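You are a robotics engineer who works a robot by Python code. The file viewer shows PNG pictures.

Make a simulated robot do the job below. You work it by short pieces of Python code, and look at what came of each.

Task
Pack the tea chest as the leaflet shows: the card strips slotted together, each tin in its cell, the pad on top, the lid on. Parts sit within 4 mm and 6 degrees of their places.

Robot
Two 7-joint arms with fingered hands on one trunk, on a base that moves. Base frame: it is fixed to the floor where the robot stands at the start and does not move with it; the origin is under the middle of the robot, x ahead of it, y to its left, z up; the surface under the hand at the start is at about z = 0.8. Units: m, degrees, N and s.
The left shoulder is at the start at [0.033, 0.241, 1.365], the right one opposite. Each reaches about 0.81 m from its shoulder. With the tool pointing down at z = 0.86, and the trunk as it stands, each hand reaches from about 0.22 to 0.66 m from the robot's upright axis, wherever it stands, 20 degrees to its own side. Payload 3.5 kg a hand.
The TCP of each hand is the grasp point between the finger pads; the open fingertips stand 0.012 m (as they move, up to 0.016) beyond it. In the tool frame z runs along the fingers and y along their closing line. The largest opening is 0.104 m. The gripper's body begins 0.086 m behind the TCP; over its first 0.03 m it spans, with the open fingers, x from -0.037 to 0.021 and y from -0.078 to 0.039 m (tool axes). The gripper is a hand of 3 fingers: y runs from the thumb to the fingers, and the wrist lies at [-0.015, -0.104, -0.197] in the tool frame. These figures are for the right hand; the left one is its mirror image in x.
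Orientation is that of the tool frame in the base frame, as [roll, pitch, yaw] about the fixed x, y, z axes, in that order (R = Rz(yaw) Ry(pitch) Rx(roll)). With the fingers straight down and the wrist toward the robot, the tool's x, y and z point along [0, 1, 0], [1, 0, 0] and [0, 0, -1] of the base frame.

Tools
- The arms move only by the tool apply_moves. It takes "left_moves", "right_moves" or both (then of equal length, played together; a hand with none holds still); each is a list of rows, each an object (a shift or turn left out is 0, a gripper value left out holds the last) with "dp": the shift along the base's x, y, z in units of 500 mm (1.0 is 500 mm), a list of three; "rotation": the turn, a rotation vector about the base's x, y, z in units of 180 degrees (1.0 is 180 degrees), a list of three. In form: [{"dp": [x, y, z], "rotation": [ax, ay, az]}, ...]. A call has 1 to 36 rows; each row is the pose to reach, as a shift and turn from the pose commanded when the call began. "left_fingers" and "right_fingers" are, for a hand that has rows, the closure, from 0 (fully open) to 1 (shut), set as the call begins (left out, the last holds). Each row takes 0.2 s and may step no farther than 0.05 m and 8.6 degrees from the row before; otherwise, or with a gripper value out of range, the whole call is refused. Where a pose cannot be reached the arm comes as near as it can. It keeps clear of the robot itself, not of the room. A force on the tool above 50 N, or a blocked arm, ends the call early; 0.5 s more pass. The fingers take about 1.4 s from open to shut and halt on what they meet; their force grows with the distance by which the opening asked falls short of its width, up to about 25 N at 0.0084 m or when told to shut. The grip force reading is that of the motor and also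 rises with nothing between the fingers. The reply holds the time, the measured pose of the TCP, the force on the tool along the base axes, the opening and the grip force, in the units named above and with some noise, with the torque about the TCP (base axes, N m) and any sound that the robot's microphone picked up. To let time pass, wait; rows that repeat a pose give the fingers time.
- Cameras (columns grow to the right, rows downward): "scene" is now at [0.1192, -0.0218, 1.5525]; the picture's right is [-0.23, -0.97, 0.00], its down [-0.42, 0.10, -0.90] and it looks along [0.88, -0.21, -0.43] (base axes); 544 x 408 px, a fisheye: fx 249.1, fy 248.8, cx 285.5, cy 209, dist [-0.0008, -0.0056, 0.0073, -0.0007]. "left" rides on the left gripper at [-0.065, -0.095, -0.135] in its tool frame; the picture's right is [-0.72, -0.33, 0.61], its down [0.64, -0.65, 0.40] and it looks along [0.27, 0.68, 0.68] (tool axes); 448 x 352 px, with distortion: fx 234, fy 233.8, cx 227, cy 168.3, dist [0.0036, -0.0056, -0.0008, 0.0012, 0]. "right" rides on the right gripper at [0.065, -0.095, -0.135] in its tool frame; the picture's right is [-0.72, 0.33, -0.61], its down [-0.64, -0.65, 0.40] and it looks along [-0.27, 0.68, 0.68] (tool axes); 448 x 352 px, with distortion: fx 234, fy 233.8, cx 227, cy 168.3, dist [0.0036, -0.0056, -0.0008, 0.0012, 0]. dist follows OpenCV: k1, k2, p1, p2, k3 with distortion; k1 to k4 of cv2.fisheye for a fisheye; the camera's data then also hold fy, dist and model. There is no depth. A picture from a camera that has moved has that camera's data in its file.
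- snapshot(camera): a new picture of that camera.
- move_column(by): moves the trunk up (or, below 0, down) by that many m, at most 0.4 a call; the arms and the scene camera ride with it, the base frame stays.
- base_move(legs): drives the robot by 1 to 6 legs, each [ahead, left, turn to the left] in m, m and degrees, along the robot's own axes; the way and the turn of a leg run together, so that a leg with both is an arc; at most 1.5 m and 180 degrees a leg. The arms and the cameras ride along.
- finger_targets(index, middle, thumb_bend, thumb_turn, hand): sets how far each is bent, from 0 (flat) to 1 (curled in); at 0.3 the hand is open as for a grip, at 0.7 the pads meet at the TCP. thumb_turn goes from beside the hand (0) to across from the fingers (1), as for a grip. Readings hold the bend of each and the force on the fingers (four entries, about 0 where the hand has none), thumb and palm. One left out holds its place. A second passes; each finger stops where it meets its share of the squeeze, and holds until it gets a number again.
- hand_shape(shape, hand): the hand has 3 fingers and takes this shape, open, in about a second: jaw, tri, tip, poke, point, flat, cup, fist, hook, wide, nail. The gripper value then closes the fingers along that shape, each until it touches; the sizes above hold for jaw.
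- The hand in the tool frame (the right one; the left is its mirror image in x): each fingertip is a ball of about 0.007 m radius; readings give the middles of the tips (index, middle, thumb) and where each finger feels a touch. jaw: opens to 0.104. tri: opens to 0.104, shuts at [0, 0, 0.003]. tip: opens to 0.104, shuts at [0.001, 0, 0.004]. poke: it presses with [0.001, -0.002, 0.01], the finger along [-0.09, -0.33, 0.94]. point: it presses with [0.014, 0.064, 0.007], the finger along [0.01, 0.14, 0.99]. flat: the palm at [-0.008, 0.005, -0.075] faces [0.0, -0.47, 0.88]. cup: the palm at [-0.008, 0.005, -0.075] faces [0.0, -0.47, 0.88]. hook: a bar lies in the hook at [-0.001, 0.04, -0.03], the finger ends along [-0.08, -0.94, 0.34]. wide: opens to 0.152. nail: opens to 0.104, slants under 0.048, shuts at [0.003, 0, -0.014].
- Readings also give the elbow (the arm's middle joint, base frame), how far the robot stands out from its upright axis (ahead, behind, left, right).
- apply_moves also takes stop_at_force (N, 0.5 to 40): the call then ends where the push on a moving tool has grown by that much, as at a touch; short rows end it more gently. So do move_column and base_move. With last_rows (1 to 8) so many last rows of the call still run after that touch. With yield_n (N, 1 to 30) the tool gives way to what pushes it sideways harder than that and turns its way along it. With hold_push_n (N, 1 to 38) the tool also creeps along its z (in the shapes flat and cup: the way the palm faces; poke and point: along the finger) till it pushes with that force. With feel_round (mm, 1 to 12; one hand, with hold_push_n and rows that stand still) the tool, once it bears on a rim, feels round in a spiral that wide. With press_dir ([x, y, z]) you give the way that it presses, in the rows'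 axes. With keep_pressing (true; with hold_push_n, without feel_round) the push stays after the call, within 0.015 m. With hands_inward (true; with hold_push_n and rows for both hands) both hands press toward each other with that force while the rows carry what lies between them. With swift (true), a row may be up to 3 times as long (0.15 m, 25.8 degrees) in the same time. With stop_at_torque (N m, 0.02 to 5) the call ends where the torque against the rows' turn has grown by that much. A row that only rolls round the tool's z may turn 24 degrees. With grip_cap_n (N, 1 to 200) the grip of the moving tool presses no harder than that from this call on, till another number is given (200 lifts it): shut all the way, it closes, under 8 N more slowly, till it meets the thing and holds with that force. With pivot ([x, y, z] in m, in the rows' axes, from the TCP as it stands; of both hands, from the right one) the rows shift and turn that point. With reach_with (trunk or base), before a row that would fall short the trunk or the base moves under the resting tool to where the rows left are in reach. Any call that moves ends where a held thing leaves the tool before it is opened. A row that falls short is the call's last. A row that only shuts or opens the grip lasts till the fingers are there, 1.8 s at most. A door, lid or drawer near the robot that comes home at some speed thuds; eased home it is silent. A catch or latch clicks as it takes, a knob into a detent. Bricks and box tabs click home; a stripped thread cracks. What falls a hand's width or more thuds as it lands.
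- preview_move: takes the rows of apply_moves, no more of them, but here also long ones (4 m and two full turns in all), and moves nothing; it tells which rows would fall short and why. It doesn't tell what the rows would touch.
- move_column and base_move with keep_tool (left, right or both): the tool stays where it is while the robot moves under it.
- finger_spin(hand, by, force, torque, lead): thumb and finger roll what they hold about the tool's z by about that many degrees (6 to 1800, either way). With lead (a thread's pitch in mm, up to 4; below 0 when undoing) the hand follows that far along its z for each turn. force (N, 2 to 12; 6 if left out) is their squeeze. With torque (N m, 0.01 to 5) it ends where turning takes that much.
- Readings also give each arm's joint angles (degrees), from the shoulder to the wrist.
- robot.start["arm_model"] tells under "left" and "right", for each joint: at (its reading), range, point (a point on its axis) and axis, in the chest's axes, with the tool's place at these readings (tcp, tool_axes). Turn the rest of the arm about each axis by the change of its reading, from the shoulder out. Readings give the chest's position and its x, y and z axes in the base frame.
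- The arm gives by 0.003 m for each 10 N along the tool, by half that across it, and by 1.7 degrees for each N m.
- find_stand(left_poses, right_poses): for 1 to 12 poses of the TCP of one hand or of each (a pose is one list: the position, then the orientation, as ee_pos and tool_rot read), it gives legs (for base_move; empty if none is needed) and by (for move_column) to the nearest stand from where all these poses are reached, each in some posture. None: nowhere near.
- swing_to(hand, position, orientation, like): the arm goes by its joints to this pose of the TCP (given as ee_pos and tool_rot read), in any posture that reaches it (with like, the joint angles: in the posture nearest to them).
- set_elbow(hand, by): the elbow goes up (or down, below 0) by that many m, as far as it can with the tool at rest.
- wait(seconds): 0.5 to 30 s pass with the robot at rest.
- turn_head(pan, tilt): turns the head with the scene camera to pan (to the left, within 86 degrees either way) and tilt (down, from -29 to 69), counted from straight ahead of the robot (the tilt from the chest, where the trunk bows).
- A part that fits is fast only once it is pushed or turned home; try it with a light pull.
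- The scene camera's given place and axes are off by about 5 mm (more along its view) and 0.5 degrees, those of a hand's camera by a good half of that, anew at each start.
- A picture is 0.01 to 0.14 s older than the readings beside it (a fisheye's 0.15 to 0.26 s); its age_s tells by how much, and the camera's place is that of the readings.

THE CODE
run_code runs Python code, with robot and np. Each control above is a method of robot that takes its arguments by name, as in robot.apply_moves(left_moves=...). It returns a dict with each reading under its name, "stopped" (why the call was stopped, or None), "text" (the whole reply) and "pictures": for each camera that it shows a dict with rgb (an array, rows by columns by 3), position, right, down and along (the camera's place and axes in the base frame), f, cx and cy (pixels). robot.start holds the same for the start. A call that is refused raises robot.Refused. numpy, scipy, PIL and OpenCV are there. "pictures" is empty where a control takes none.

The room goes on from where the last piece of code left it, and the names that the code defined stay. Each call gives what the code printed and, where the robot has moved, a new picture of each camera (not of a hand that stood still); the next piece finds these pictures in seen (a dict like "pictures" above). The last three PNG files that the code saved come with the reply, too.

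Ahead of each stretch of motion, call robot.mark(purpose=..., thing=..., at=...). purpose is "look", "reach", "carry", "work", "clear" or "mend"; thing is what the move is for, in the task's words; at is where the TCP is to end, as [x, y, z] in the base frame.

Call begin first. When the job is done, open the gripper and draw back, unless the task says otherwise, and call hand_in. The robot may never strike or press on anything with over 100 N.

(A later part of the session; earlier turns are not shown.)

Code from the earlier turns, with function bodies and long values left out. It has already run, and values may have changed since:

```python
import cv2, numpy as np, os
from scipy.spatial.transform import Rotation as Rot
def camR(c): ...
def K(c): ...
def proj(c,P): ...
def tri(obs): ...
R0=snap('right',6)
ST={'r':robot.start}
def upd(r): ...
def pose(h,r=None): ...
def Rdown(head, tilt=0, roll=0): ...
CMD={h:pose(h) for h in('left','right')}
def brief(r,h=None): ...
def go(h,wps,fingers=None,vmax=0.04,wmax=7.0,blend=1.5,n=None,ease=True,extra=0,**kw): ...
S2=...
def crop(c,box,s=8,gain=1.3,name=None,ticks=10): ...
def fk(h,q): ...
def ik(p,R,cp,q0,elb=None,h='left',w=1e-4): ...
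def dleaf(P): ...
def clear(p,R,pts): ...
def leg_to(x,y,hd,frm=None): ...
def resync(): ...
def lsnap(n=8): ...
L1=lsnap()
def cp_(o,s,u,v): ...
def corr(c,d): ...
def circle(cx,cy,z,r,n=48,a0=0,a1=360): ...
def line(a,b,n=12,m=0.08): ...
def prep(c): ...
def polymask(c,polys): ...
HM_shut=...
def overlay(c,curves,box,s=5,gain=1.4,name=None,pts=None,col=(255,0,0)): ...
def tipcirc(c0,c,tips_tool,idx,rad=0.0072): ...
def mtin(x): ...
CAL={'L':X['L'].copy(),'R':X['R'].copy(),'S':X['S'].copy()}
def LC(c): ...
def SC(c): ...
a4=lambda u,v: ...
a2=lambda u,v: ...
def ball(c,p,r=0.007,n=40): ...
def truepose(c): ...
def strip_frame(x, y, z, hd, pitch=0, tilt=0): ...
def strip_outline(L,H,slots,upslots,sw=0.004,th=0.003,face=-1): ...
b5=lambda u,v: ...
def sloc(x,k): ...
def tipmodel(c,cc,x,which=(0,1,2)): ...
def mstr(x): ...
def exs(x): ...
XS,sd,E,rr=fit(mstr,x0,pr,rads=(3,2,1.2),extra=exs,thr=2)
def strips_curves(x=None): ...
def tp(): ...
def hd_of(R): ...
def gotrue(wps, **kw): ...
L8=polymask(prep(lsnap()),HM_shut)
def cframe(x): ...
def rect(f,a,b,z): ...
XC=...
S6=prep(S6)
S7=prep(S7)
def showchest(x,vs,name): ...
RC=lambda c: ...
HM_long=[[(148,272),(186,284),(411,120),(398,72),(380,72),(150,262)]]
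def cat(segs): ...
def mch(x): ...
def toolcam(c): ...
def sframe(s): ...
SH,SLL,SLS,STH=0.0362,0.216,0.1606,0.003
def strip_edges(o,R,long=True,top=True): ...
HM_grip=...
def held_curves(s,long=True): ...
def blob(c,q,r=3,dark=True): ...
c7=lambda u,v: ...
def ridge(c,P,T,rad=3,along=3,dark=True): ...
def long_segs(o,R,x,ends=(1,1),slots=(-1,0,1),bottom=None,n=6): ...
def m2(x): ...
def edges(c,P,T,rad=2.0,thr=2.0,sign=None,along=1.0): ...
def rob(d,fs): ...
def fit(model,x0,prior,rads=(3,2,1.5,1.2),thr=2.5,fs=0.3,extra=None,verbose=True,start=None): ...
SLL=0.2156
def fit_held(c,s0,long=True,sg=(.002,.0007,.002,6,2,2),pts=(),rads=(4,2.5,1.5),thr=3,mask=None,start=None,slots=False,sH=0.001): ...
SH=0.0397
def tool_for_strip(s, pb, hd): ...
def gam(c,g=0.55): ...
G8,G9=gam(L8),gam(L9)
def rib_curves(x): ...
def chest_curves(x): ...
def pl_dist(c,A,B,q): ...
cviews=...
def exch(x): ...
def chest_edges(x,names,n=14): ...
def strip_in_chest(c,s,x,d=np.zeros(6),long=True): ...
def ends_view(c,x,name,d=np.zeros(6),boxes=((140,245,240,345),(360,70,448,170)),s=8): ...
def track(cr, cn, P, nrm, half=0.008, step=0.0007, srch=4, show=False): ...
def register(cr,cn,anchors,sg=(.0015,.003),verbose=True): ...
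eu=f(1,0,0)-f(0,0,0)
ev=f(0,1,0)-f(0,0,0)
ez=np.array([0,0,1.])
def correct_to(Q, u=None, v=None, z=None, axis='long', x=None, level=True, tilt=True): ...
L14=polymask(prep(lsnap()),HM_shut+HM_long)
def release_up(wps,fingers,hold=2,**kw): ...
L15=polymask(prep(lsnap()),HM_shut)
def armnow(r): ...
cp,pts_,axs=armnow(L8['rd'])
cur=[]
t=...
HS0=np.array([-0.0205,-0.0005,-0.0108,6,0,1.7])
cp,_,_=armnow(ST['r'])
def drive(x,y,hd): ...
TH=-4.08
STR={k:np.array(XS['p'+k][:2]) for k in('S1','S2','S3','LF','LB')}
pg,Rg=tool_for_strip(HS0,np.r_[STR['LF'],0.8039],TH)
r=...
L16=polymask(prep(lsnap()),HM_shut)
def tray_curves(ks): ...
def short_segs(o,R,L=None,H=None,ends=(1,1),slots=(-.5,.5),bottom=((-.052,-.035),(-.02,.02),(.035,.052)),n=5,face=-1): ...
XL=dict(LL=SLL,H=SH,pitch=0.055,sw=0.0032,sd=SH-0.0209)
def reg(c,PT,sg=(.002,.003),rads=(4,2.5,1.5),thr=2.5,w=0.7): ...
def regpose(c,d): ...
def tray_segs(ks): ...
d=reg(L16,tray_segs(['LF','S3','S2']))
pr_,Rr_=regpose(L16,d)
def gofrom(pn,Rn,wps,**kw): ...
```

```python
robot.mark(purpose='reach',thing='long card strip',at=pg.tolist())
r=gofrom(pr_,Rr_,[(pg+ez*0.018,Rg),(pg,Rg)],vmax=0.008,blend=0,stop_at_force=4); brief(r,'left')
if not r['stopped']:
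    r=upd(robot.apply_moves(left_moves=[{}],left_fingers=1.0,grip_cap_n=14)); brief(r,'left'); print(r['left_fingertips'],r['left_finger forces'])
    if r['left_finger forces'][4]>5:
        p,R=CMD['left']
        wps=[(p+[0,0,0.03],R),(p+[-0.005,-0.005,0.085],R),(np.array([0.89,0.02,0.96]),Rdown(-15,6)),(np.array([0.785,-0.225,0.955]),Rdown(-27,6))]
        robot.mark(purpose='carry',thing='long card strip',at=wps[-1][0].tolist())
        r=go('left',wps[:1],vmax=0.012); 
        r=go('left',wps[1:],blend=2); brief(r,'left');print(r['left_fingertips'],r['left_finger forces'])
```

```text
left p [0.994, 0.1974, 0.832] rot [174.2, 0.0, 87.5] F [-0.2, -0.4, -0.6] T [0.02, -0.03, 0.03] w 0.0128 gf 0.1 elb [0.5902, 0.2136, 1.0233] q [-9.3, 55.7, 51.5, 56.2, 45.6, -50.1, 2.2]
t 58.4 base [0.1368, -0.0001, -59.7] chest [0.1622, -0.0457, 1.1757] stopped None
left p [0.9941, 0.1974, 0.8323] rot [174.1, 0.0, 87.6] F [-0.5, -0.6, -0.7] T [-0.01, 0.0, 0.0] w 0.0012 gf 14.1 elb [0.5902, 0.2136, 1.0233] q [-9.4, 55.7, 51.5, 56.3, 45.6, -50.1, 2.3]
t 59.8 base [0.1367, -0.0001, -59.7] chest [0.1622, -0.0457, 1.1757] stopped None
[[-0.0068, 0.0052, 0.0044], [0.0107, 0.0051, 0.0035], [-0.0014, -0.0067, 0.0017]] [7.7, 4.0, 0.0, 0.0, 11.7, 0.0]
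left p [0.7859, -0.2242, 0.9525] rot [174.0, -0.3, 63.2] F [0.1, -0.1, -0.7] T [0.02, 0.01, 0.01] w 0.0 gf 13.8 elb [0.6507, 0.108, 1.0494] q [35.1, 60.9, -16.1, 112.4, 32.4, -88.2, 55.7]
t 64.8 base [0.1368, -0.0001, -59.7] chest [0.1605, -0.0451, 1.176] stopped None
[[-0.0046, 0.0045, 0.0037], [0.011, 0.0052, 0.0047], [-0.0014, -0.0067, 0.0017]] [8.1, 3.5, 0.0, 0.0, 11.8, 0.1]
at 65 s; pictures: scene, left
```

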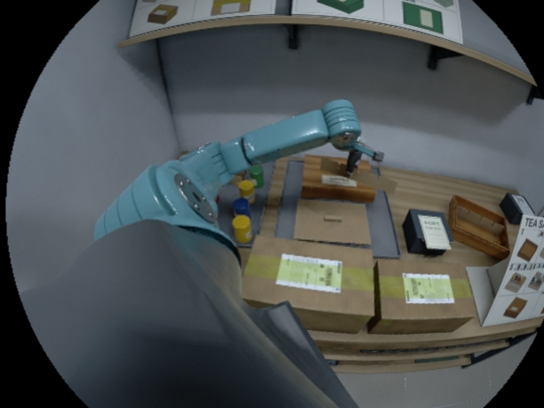

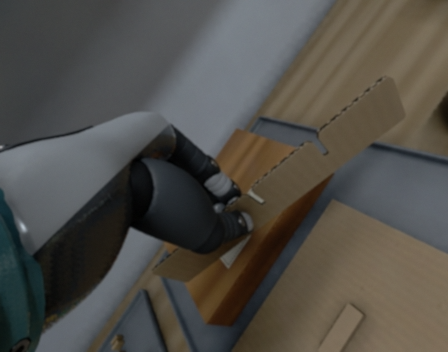

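```python
robot.mark(purpose='carry',thing='long card strip',at=[0.75,-0.675,0.955])
r=drive(0.10,-0.45,-60); brief(r,'left')
L17=polymask(prep(lsnap()),HM_shut+HM_long)
HS=fit_held(L17,HS0,sg=(.002,.0007,.0015,3,1.5,2),sH=0.0002,rads=(6,4,2,1.5))
overlay(toolcam(L17),held_curves(HS),(130,40,448,352),4,1.6,'a.png',pts=fit_held.E)
showchest(XC,[(LC(gam(L14,0.7)),(130,20,448,352),4)],'b.png')
```

```text
left p [0.7546, -0.6725, 0.9536] rot [174.0, -0.2, 63.2] F [-0.1, -0.4, 0.0] T [-0.01, 0.0, 0.0] w 0.0003 gf 14.5 elb [0.6187, -0.3366, 1.048] q [34.9, 60.9, -16.0, 112.5, 32.5, -88.1, 55.7]
t 67.8 base [0.1064, -0.4467, -59.6] chest [0.13, -0.4951, 1.1765] stopped None
held [-0.0195 -0.     -0.0123  7.5871 -0.537   1.8305] sd [0.0005 0.0003 0.0004 0.3273 0.3759 0.251 ] dsd 0.0 dH 0.0001 
res [-0.2 -0.1 -0.2 -0.1 -0.1 -0.1  0.   0.1  0.   0.1  0.1  0.1  0.2  0.2  0.2  0.3  0.2  0.2  0.2  0.3  0.3  0.2 -0.4 -0.3 -0.3 -0.3 -0.1 -0.  -0.1
  0.1 -0.1 -0.1 -0.1  0.3 -0.  -0.1 -0.2 -0.3  0.   0.2  0.   0.   0.  -0.   0.1] top [ 0.1 -0.2 -0.2 -0.2 -0.2 -0.5 -0.2 -0.2 -0.2  0.2  0.2  0.2 -0.2  0.2]
at 68 s; pictures: scene, right, left, a.png, b.png
```

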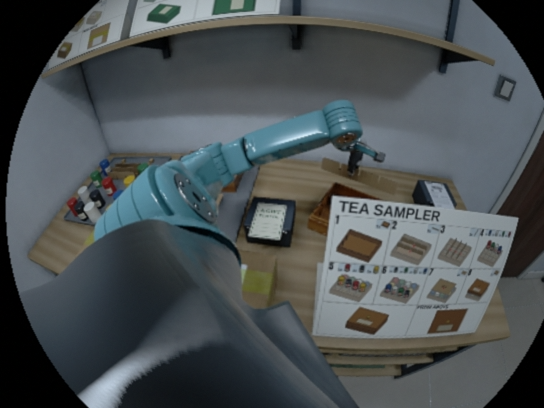

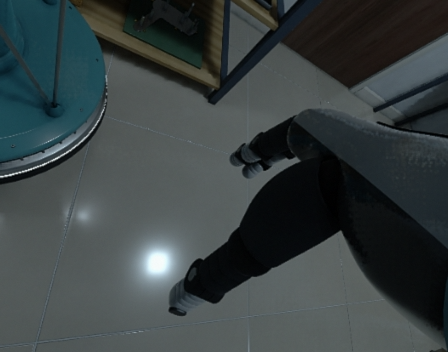

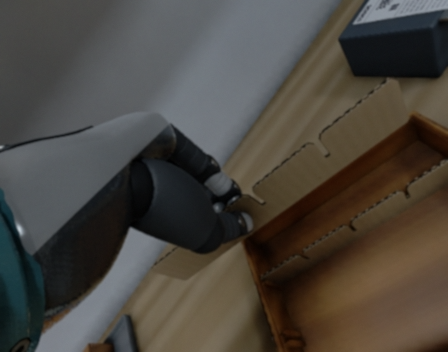

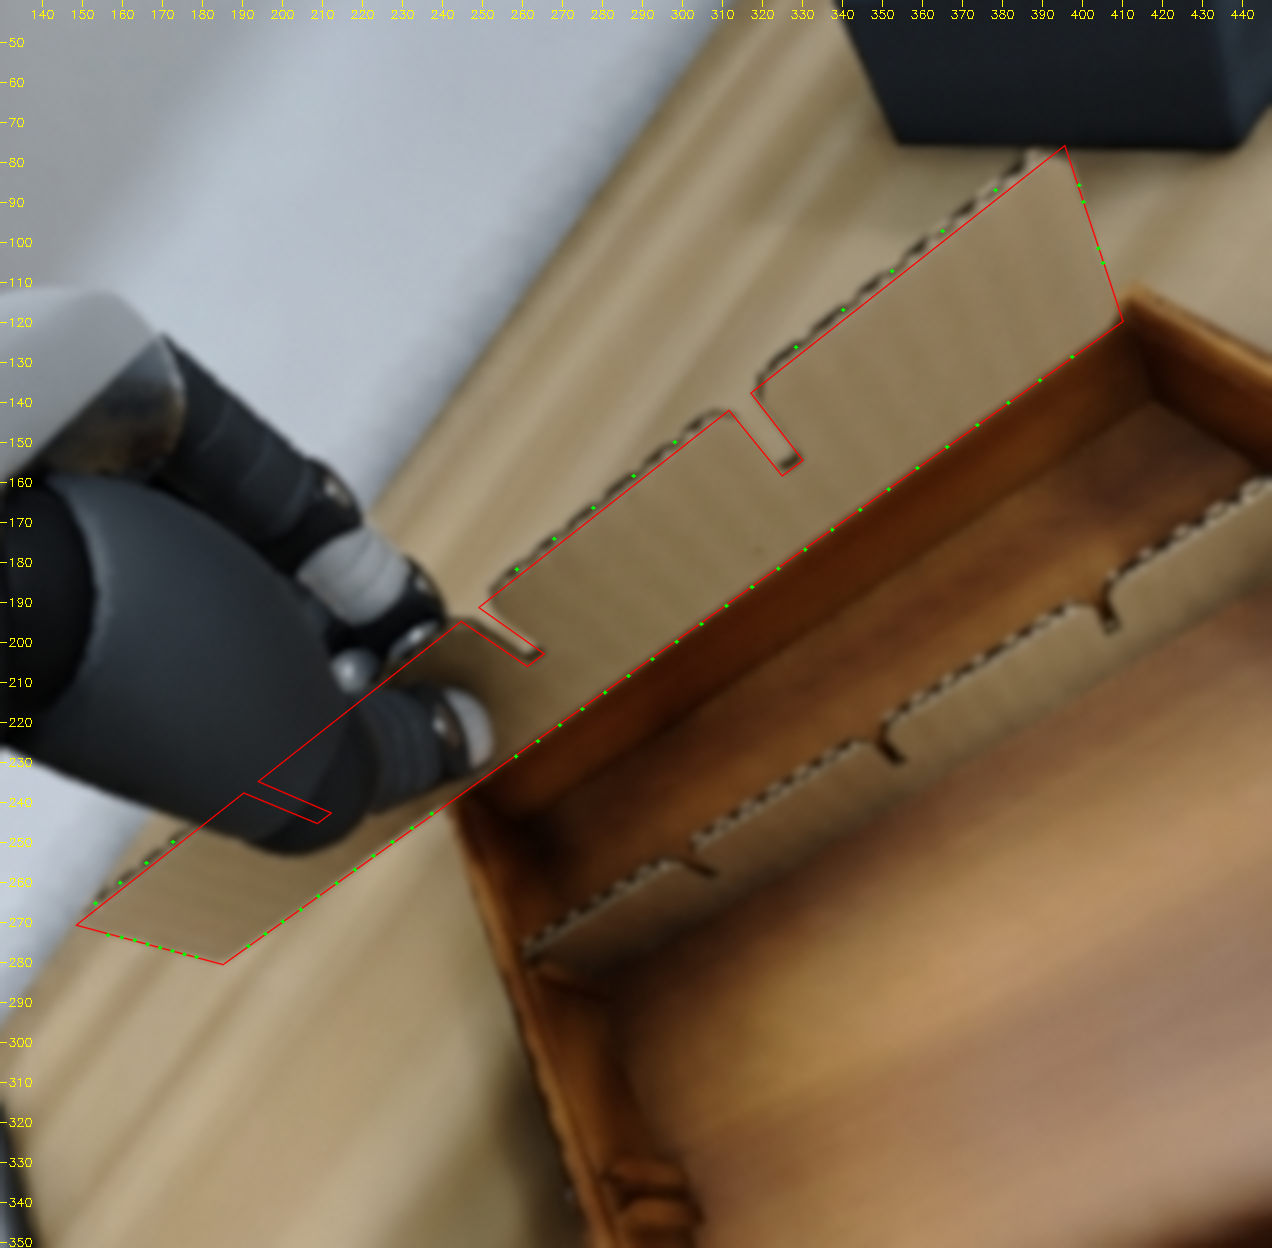

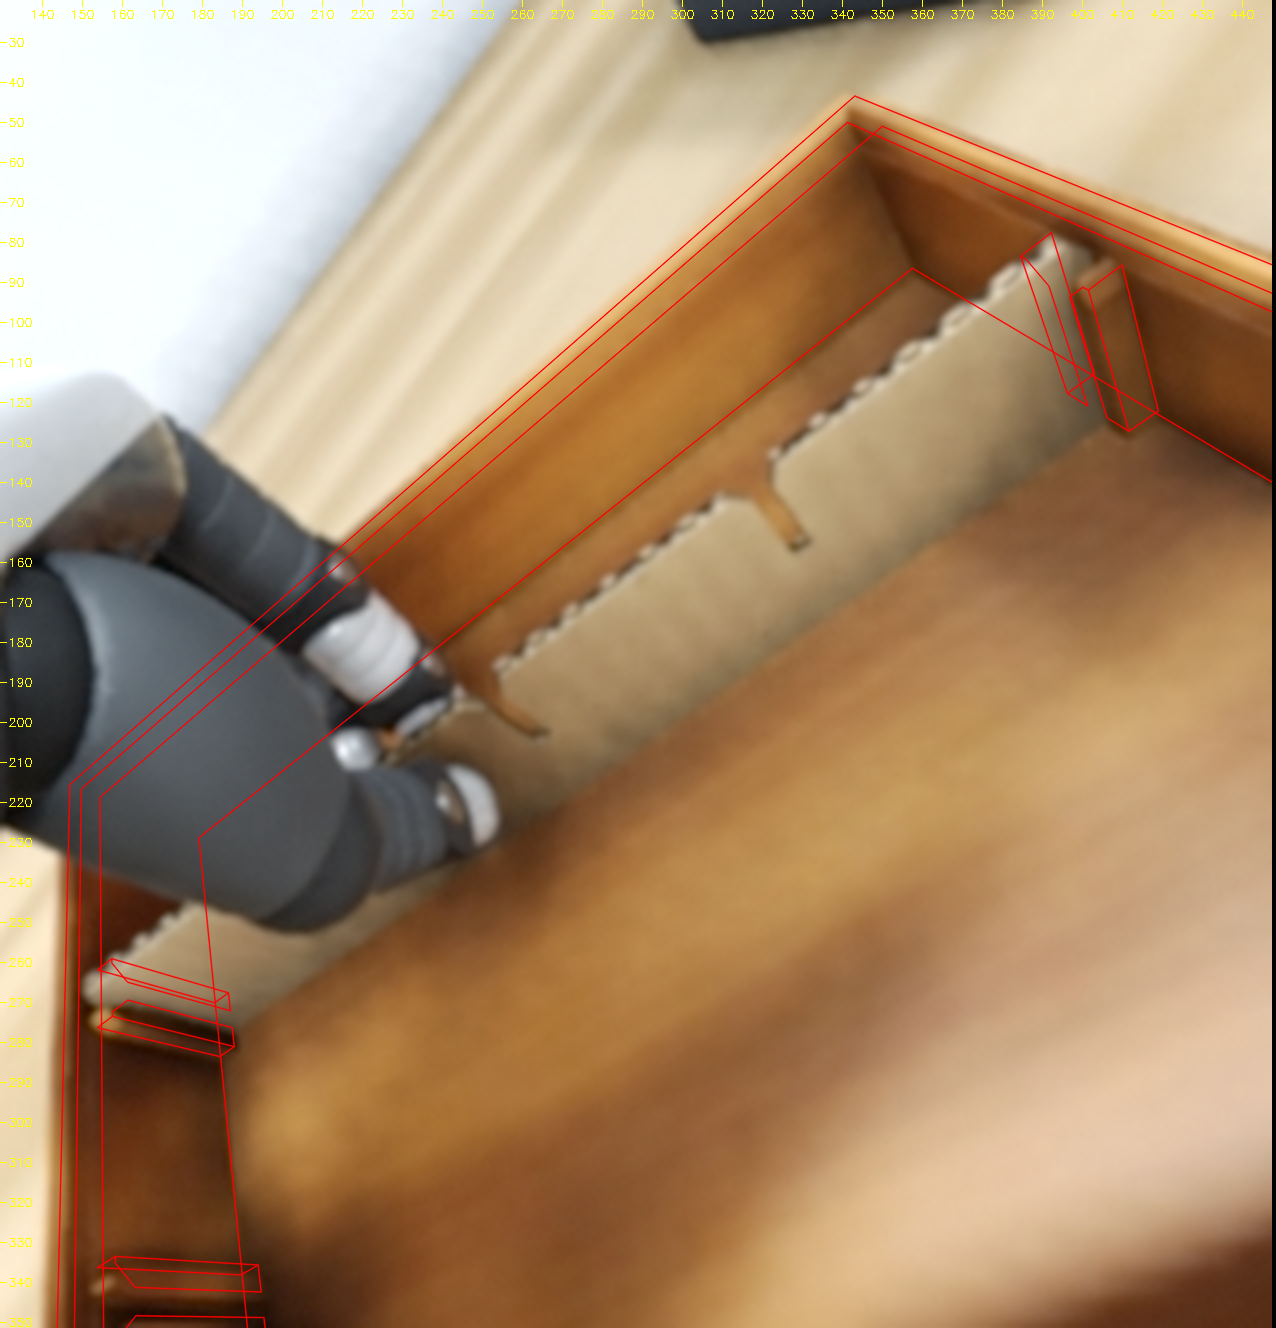

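```python
def inst_long(x,su):
    f=cframe(x); k='lb' if su>0 else 'lf'; dd=x.get(k,np.zeros(2))
    return f(su*x['pitch']/2+dd[0],dd[1],x['zf']+SH),Rot.from_euler('z',x['c'][2],degrees=True)
HM_long17=[[(146,272),(186,284),(413,121),(398,72),(380,72),(148,260)]]
G14=polymask(gam(L14,0.7),HM_grip); G15=polymask(gam(L15,0.7),HM_shut); G17=polymask(gam(L17,0.7),HM_shut+HM_long17)
def mch2(x):
    out=[]
    for vn,(c,t,nm,n) in cviews.items():
        PT=[chest_edges(x,nm,n)]
        if vn in('L14','L15','L17'):
            o,R=inst_long(x,1); PT+=long_segs(o,R,XL,(0,0),(-1,0) if vn=='L14' else (-1,0,1),[(-.09,0),(0,.09)])
        out.append((corr(c,x[t]+x['d'+vn]),*cat(PT),0.7))
    return out
cviews={'L8':(G8,'L',['Lout','Rfl'],24),'L9':(G9,'L',['Lout','Rfl'],24),'L14':(G14,'L',['Lout','Bout','Rout','Rfl','Bfl'],20),'L15':(G15,'L',['Lout','Bout','Rfl','Bfl','Lfl'],20),'L17':(G17,'L',['Lout','Rfl','Bfl'],20),
 'L1':(L1,'L',['Bout','Rout','Rfl','Fbot','Bfl'],12),'R0':(R0,'R',['Bout','Rout','Rfl','Fbot','Bfl'],12),'S6':(S6,'S',['Bout','Rout','Rfl','Fbot','Bfl'],10)}
x0=dict(XC); x0.update(L=CAL['L'],R=CAL['R'],S=CAL['S'],lb=np.zeros(2),zf=0.809)
pr=dict(c=[.005,.005,1],ai=.001,bi=.001,tl=.001,tw=.002,zt=.004,z0=.002,zf=.001,rw=.001,rd=.002,zr=.004,lb=[.0004,.0005],R=[.0015]*3+[.003]*3,S=[.002]*3+[.003]*3)
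for vn in cviews: x0['d'+vn]=np.zeros(6); pr['d'+vn]=[.0009]*3+[.0015]*3
XC2,sd,E,rr=fit(mch2,x0,pr,rads=(3,2,1.5),thr=1.5,extra=exch,fs=0.4)
for k in sd: print(k,np.round(XC2[k],4),np.round(sd[k],4))
print([np.median(np.abs(a)).round(2) for a in rr]); print(exch(XC2).round(1))
def inst_curves(x,longs=(1,)):
    cur=[]
    for su in longs:
        o,R=inst_long(x,su); cur.append(o+R.apply(strip_outline(SLL,SH,[-.055,0,.055],True,0.0032)))
    return cur
overlay(corr(G14,CAL['L']+XC2['dL14']),chest_curves(XC2)+inst_curves(XC2),(130,20,448,352),4,1.2,'a.png',pts=E[2][0][E[2][2]])
overlay(corr(G17,CAL['L']+XC2['dL17']),chest_curves(XC2)+inst_curves(XC2),(220,90,448,352),5,1.2,'b.png',pts=E[4][0][E[4][2]])
```

```text
n 406 med|r| 0.261 cost 165.1
c [  0.7037  -0.7043 -28.7419] [0.0005 0.0004 0.0574]
ai 0.0804 0.0003
bi 0.1084 0.0002
tl 0.0049 0.0002
tw 0.0092 0.0014
zt 0.8505 0.0005
z0 0.8022 0.0015
zf 0.8097 0.0005
zr 0.8447 0.0009
rw 0.0044 0.0003
rd 0.0044 0.0002
R [-0.0002  0.0012  0.0025 -0.0031  0.0012 -0.0044] [0.0013 0.0014 0.0014 0.0021 0.0021 0.0026]
S [-0.0026  0.0019 -0.0073  0.0028  0.0064  0.0029] [0.0018 0.0017 0.0018 0.0024 0.002  0.0024]
lb [-0.0001 -0.0003] [0.0003 0.0001]
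dL8 [-0.0002  0.0009 -0.     -0.0003  0.0005  0.0012] [0.0005 0.0006 0.0005 0.0013 0.0013 0.0012]
dL9 [-0.0003 -0.     -0.0007  0.0004 -0.0003  0.001 ] [0.0005 0.0005 0.0005 0.0014 0.0014 0.0012]
dL14 [ 0.0001 -0.0002  0.0007 -0.0003  0.0003 -0.0011] [0.0005 0.0005 0.0004 0.0012 0.0013 0.001 ]
dL15 [-0.0001 -0.      0.0002  0.0009 -0.0008  0.0005] [0.0005 0.0005 0.0005 0.0013 0.0013 0.0011]
dL17 [ 0.0008 -0.0006  0.0008 -0.0005 -0.     -0.0016] [0.0005 0.0005 0.0005 0.0013 0.0013 0.0012]
dL1 [ 0.0004 -0.0001 -0.0003  0.0001  0.001  -0.    ] [0.0007 0.0007 0.0009 0.001  0.001  0.0014]
dR0 [ 0.     -0.     -0.0001 -0.0001 -0.0001 -0.0001] [0.0009 0.0009 0.0009 0.0014 0.0014 0.0014]
dS6 [-0.0001  0.     -0.0001  0.0001  0.      0.0002] [0.0009 0.0009 0.0009 0.0014 0.0014 0.0014]
[np.float64(0.12), np.float64(0.26), np.float64(0.22), np.float64(0.3), np.float64(0.26), np.float64(0.31), np.float64(0.28), np.float64(0.31)]
[-0.8  0.2 -0.4  0.1  0.   2.  -2.1 -1.8 -0.6 -0.1 -0.8 -0.8 -2.1  0.4  0.9  1.9  1.   0.4  2.3  1.7  1.9  0.7 -0.1  1.4  1.3 -1.7  0.5  1.1 -0.1
 -0.5 -0.1  0.3 -0. ]
at 68 s; pictures: a.png, b.png
```

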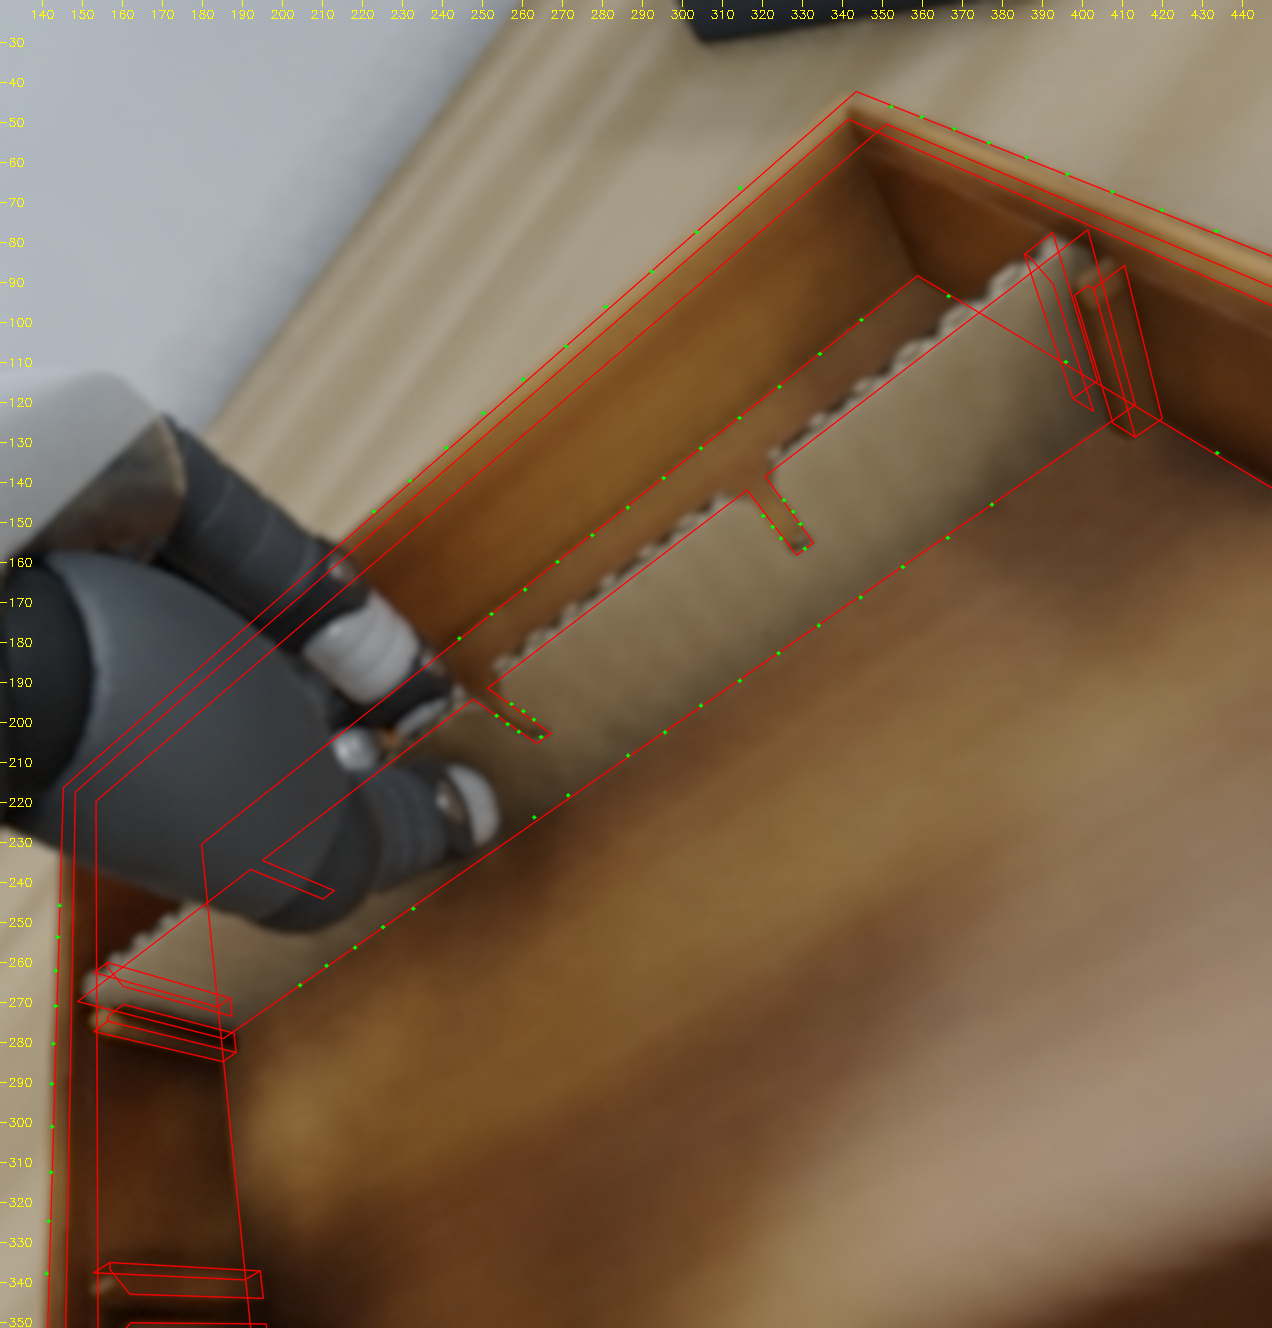

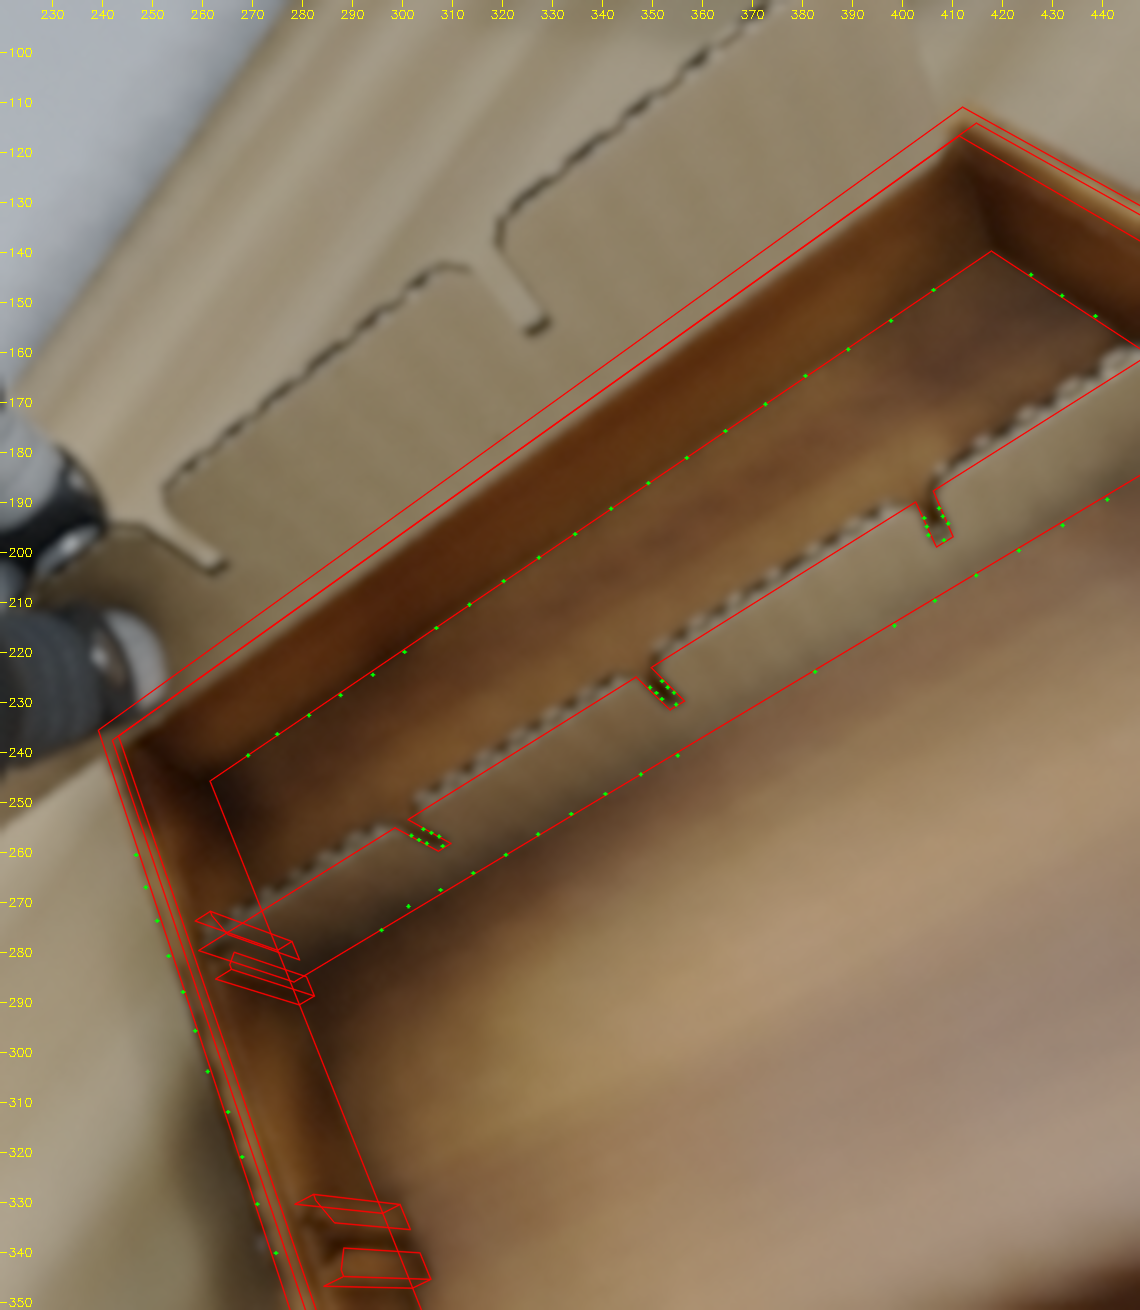

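```python
XC.update({k:XC2[k] for k in('c','ai','bi','tl','tw','zt','z0','zf','zr','rw','rd','lb')})
pn,Rn=regpose(L17,XC2['dL17']); print(pn,CMD['left'][0])
s_=HS.copy(); f=cframe(XC)
pt,Rt=tool_for_strip(HS,f(-0.0275,0,0.8565),XC['c'][2])
dR=Rot.from_rotvec(np.radians(1.2)*ev); mid=f(-0.0275,0,0.8565); pt,Rt=mid+dR.apply(pt-mid),dR*Rt; print(pt,Rt.as_euler('xyz',degrees=True))
cp,_,_=armnow(ST['r']); q,e,ea,pts=ik(pt,Rt,cp,np.array(ST['r']['left_joint angles']),elb=1.0); print(pts[5],pts[3],clear(pt,Rt,pts))
robot.mark(purpose='carry',thing='long card strip',at=pt.tolist())
r=gofrom(pn,Rn,[(pt+ez*0.03+eu*0.008,Rt),(pt,Rt)],vmax=0.02,blend=1); brief(r,'left')
def chest_PT(x,longs=(1,),names=('Lout','Bout','Rout','Rfl','Bfl')):
    PT=[chest_edges(x,names,20)]
    for su in longs:
        o,R=inst_long(x,su); PT+=long_segs(o,R,XL,(0,0),(-1,0,1),[(-.09,0),(0,.09)])
    return cat(PT)
L18=polymask(prep(lsnap()),HM_grip+HM_long17); G18=polymask(gam(L18,0.7),HM_grip+HM_long17)
HS=fit_held(L18,HS,sg=(.001,.0005,.001,2,1,1.5),sH=0.0002,rads=(5,3,1.5))
d=reg(G18,chest_PT(XC),thr=1.5); print(d); print(strip_in_chest(L18,HS,XC,d))
overlay(corr(G18,CAL['L']+d),chest_curves(XC)+inst_curves(XC),(130,0,448,330),4,1.3,'a.png',pts=reg.E)
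cp,pts,_=armnow(r); print(pts[5],clear(*pose('left'),pts))
```

```text
[ 0.7554 -0.6726  0.9527] [ 0.7546 -0.6725  0.9536]
[ 0.6904 -0.6747  0.8841] [173.6048  -0.4547  63.1097]
[ 0.5844 -0.6056  1.0686] [ 0.5897 -0.3342  1.0003] {'up': np.float64(0.219), 'fore': np.float64(0.06), 'wr': np.float64(0.061), 'cam': np.float64(0.069)}
left p [0.688, -0.6738, 0.8859] rot [174.0, -0.5, 63.2] F [0.5, 0.8, 0.0] T [0.0, -0.01, 0.02] w 0.0003 gf 15.0 elb [0.5979, -0.3325, 1.0111] q [25.0, 56.6, -21.0, 121.3, 20.8, -88.9, 66.2]
t 70.3 base [0.1064, -0.4472, -59.6] chest [0.13, -0.4952, 1.1765] stopped None
held [-0.0197  0.0002 -0.0121  8.0648 -0.6263  1.7887] sd [0.0004 0.0002 0.0003 0.3145 0.3184 0.2114] dsd 0.0 dH 0.0001 
res [ 0.   0.1  0.2  0.1  0.  -0.  -0.1 -0.1 -0.1 -0.  -0.  -0.   0.   0.1  0.1  0.1 -0.1 -0.  -0.  -0.2 -0.2 -0.2 -0.2 -0.1  0.   0.   0.1  0.1  0.1
  0.2  0.2  0.1  0.1  0.2  0.  -0.3 -0.2 -0.1  0.1  0.   0.1  0.1  0.1  0.1] top [ 0.8 -2.1  0.5  0.2  0.2 -0.4 -0.1 -0.1 -0.5 -0.5 -0.2 -0.2 -0.2 -0.2]
n 42 med|r| 0.222 cost 16.7
[ 0.0011 -0.0011  0.0008 -0.0067 -0.0023 -0.0024]
[[-0.0299  0.1085  0.8565]
 [-0.0284 -0.1072  0.8568]
 [-0.0285  0.1085  0.8961]
 [-0.0269 -0.1071  0.8965]]
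[ 0.5836 -0.6055  1.0702] {'up': np.float64(0.221), 'fore': np.float64(0.059), 'wr': np.float64(0.06), 'cam': np.float64(0.066)}
at 70 s; pictures: scene, left, a.png
```

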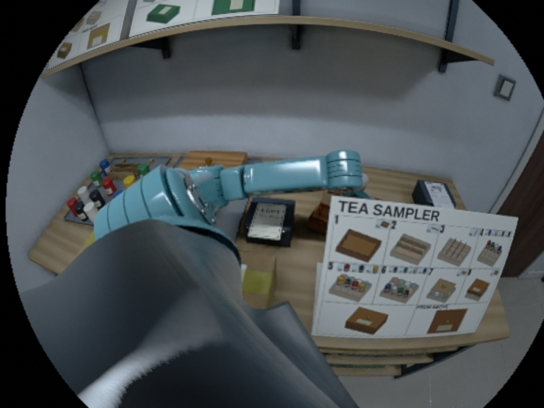

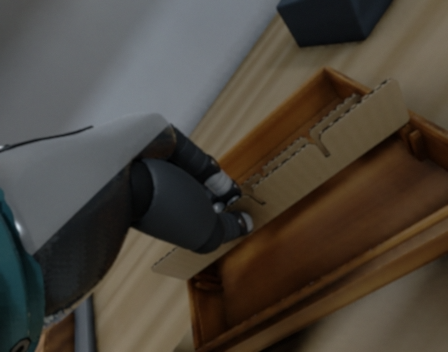

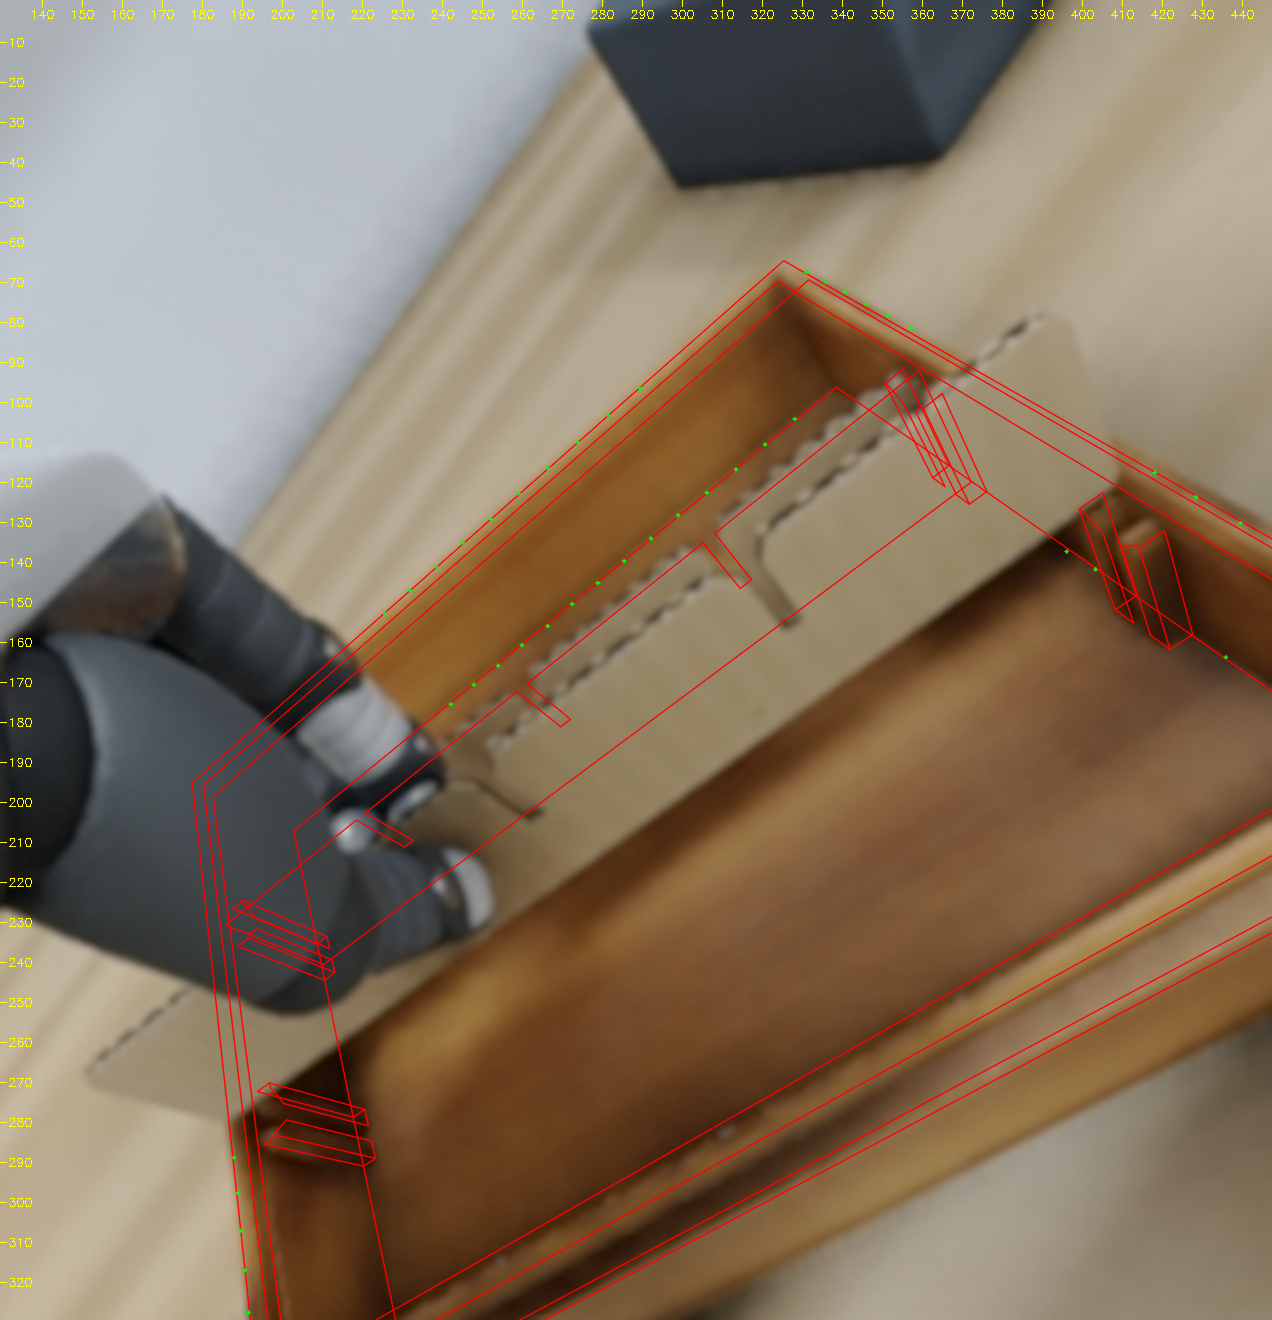

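```python
def groove_reg(c,su,x,d0):
    g=gam(c); f=cframe(x); v0=x['bi']-x['rd']; obs=[]
    for sv in(1,-1):
        mk=lambda sv=sv:line(f(su*.0275,sv*v0,x['zf']+.004),f(su*.0275,sv*v0,x['zr']-.012),4,0)
        q,n,s=ridge(corr(g,CAL['L']+d0),*mk(),rad=3,along=2); obs.append((mk()[0],q,n)); print(sv,((proj(corr(g,CAL['L']+d0),mk()[0])-q)*n).sum(1).round(1),s.round(1))
    return obs
obs=groove_reg(L18,-1,XC,d)
PT=chest_PT(XC,names=('Lout','Bout','Rfl','Bfl'))
X_,sd,E,rr=fit(lambda x:[(corr(G18,CAL['L']+x['d']),*PT,0.4)],dict(d=np.zeros(6)),dict(d=[.0015]*3+[.002]*3),rads=(3,2),thr=1.5,fs=0.4,start=dict(d=d),
   extra=lambda x:np.concatenate([((proj(corr(G18,CAL['L']+x['d']),P)-q)*n).sum(1)/0.3 for P,q,n in obs]))
d18=X_['d']; print(d18,sd); Q=strip_in_chest(L18,HS,XC,d18); print(Q,regpose(L18,d18)[0],CMD['left'][0])
ends_view(L18,XC,'a.png',d18)
```

```text
1 [0.8 1.2 1.4 1.4] [3.5 8.1 7.1 3.3]
-1 [1.4 1.2 1.2 1.2] [ 6.5 11.  13.4 13.9]
n 34 med|r| 0.141 cost 4.5
[ 0.0009 -0.0002  0.0006  0.0004  0.0009  0.0017] {'d': array([0.0005, 0.0005, 0.0002, 0.0018, 0.0018, 0.0014])}
[[-0.029   0.1081  0.8563]
 [-0.0292 -0.1075  0.8568]
 [-0.0276  0.1082  0.896 ]
 [-0.0279 -0.1074  0.8965]] [ 0.6895 -0.6735  0.8844] [ 0.6897 -0.6746  0.885 ]
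at 70 s; pictures: a.png, raw_a.png
```

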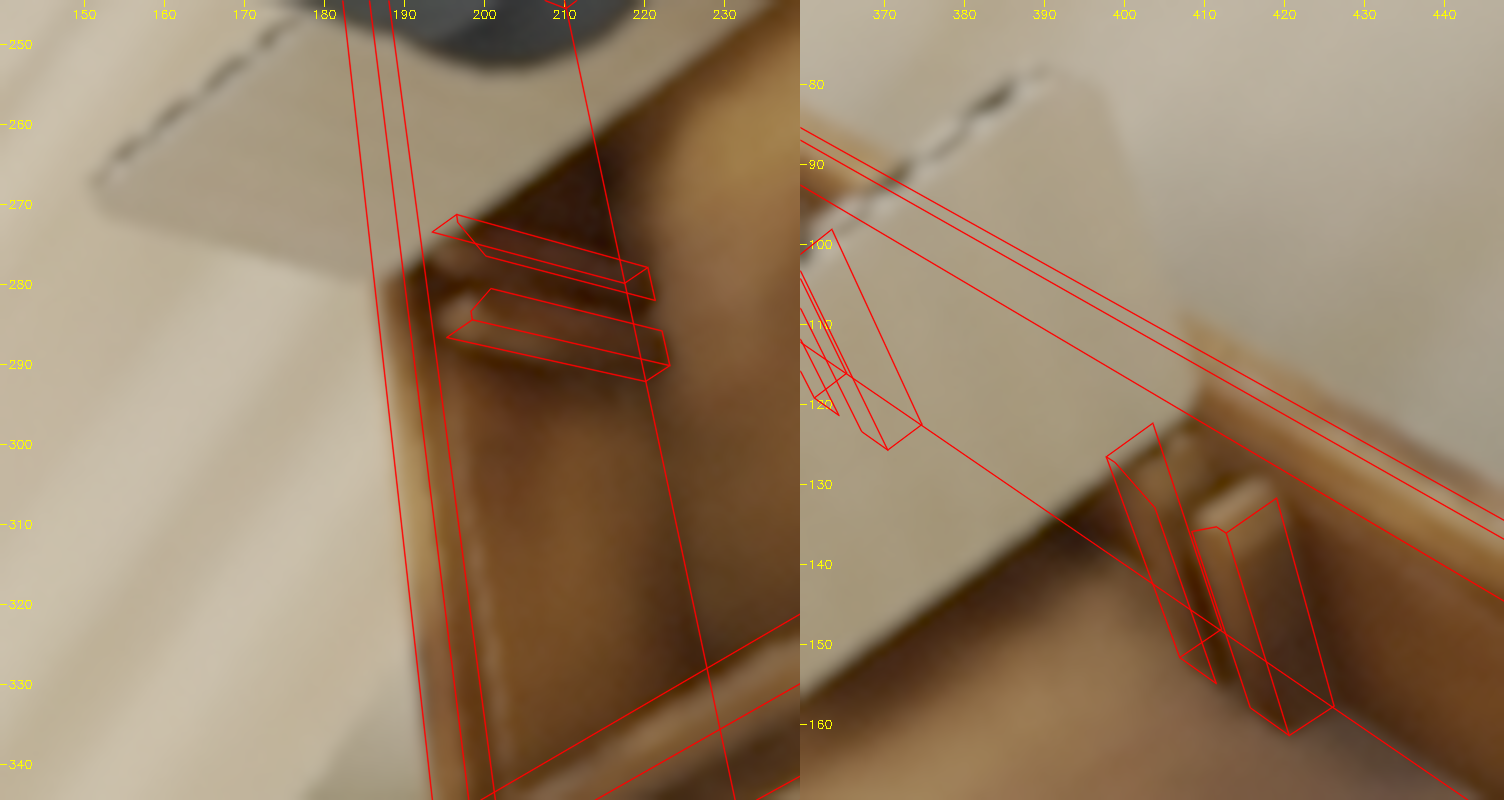

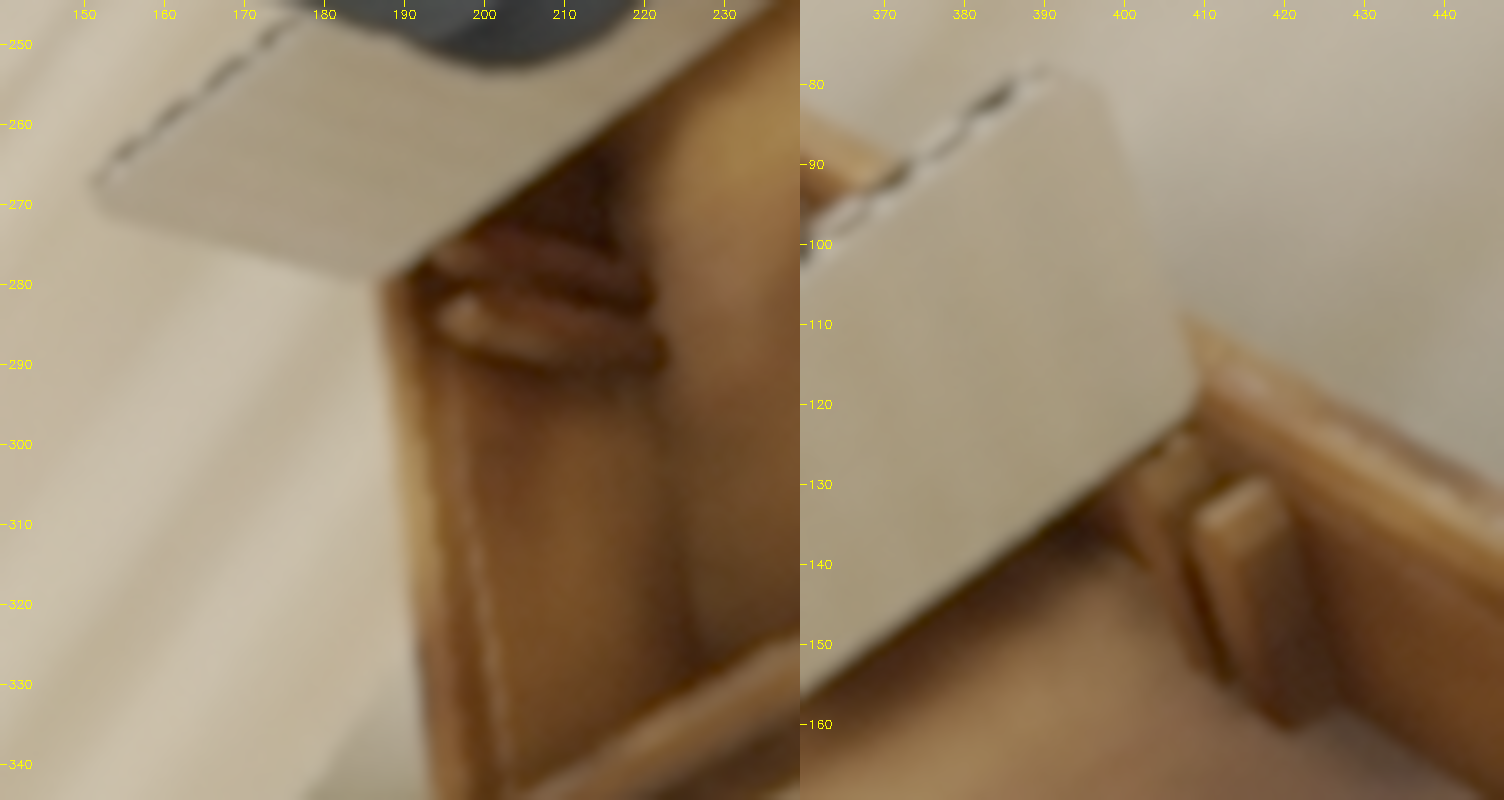

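```python
p,R=CMD['left']; p1=p+eu*0.0015-ev*0.0002
robot.mark(purpose='work',thing='long card strip',at=(p1-ez*0.047).tolist())
r=go('left',[(p1-ez*0.004,R),(p1-ez*0.051,R)],vmax=0.0025,ease=False,blend=0,stop_at_force=4); brief(r,'left'); print(pose('left')[0]-p,tp()[0]-p)
L19=polymask(prep(lsnap()),HM_grip+HM_long17)
crop(gam(L19,0.7),(130,0,448,352),4,1.3,'a.png')
```

```text
NOTE: time_s: 73.3
left_ee_pos: [0.691, -0.6739, 0.8618]
left_tool_rot: [173.6, -0.5, 63.3]
left_ft_force: [0.1, 1.1, 2.4]
left_torque: [-0.07, 0.02, 0.0]
left_grip_width: 0.0002
left_finger_force: 14.1
left_shape: jaw
left_bend: [0.7, 0.7, 0.69, 1.0]
left_finger forces: [8.2, 3.7, 0.0, 0.1, 12.4, 0.0]
left_fingertips: [[-0.0063, 0.0052, 0.0046], [0.011, 0.0052, 0.0047], [0.0002, -0.0066, 0.0026]]
left_
left p [0.691, -0.6739, 0.8618] rot [173.6, -0.5, 63.3] F [0.1, 1.1, 2.4] T [-0.07, 0.02, 0.0] w 0.0002 gf 14.1 elb [0.5908, -0.3292, 1.0066] q [22.8, 55.4, -22.1, 119.0, 17.5, -85.4, 66.9]
t 73.3 base [0.1064, -0.4472, -59.6] chest [0.1299, -0.495, 1.1765] stopped stopped in row 13 (left hand): the force on the tool changed by as much as was asked; the commanded pose now lies on the row's line, as far along as the tool got
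[ 0.0013  0.0007 -0.0232] [ 0.0019  0.0009 -0.0244]
at 73 s; pictures: scene, left, a.png
```

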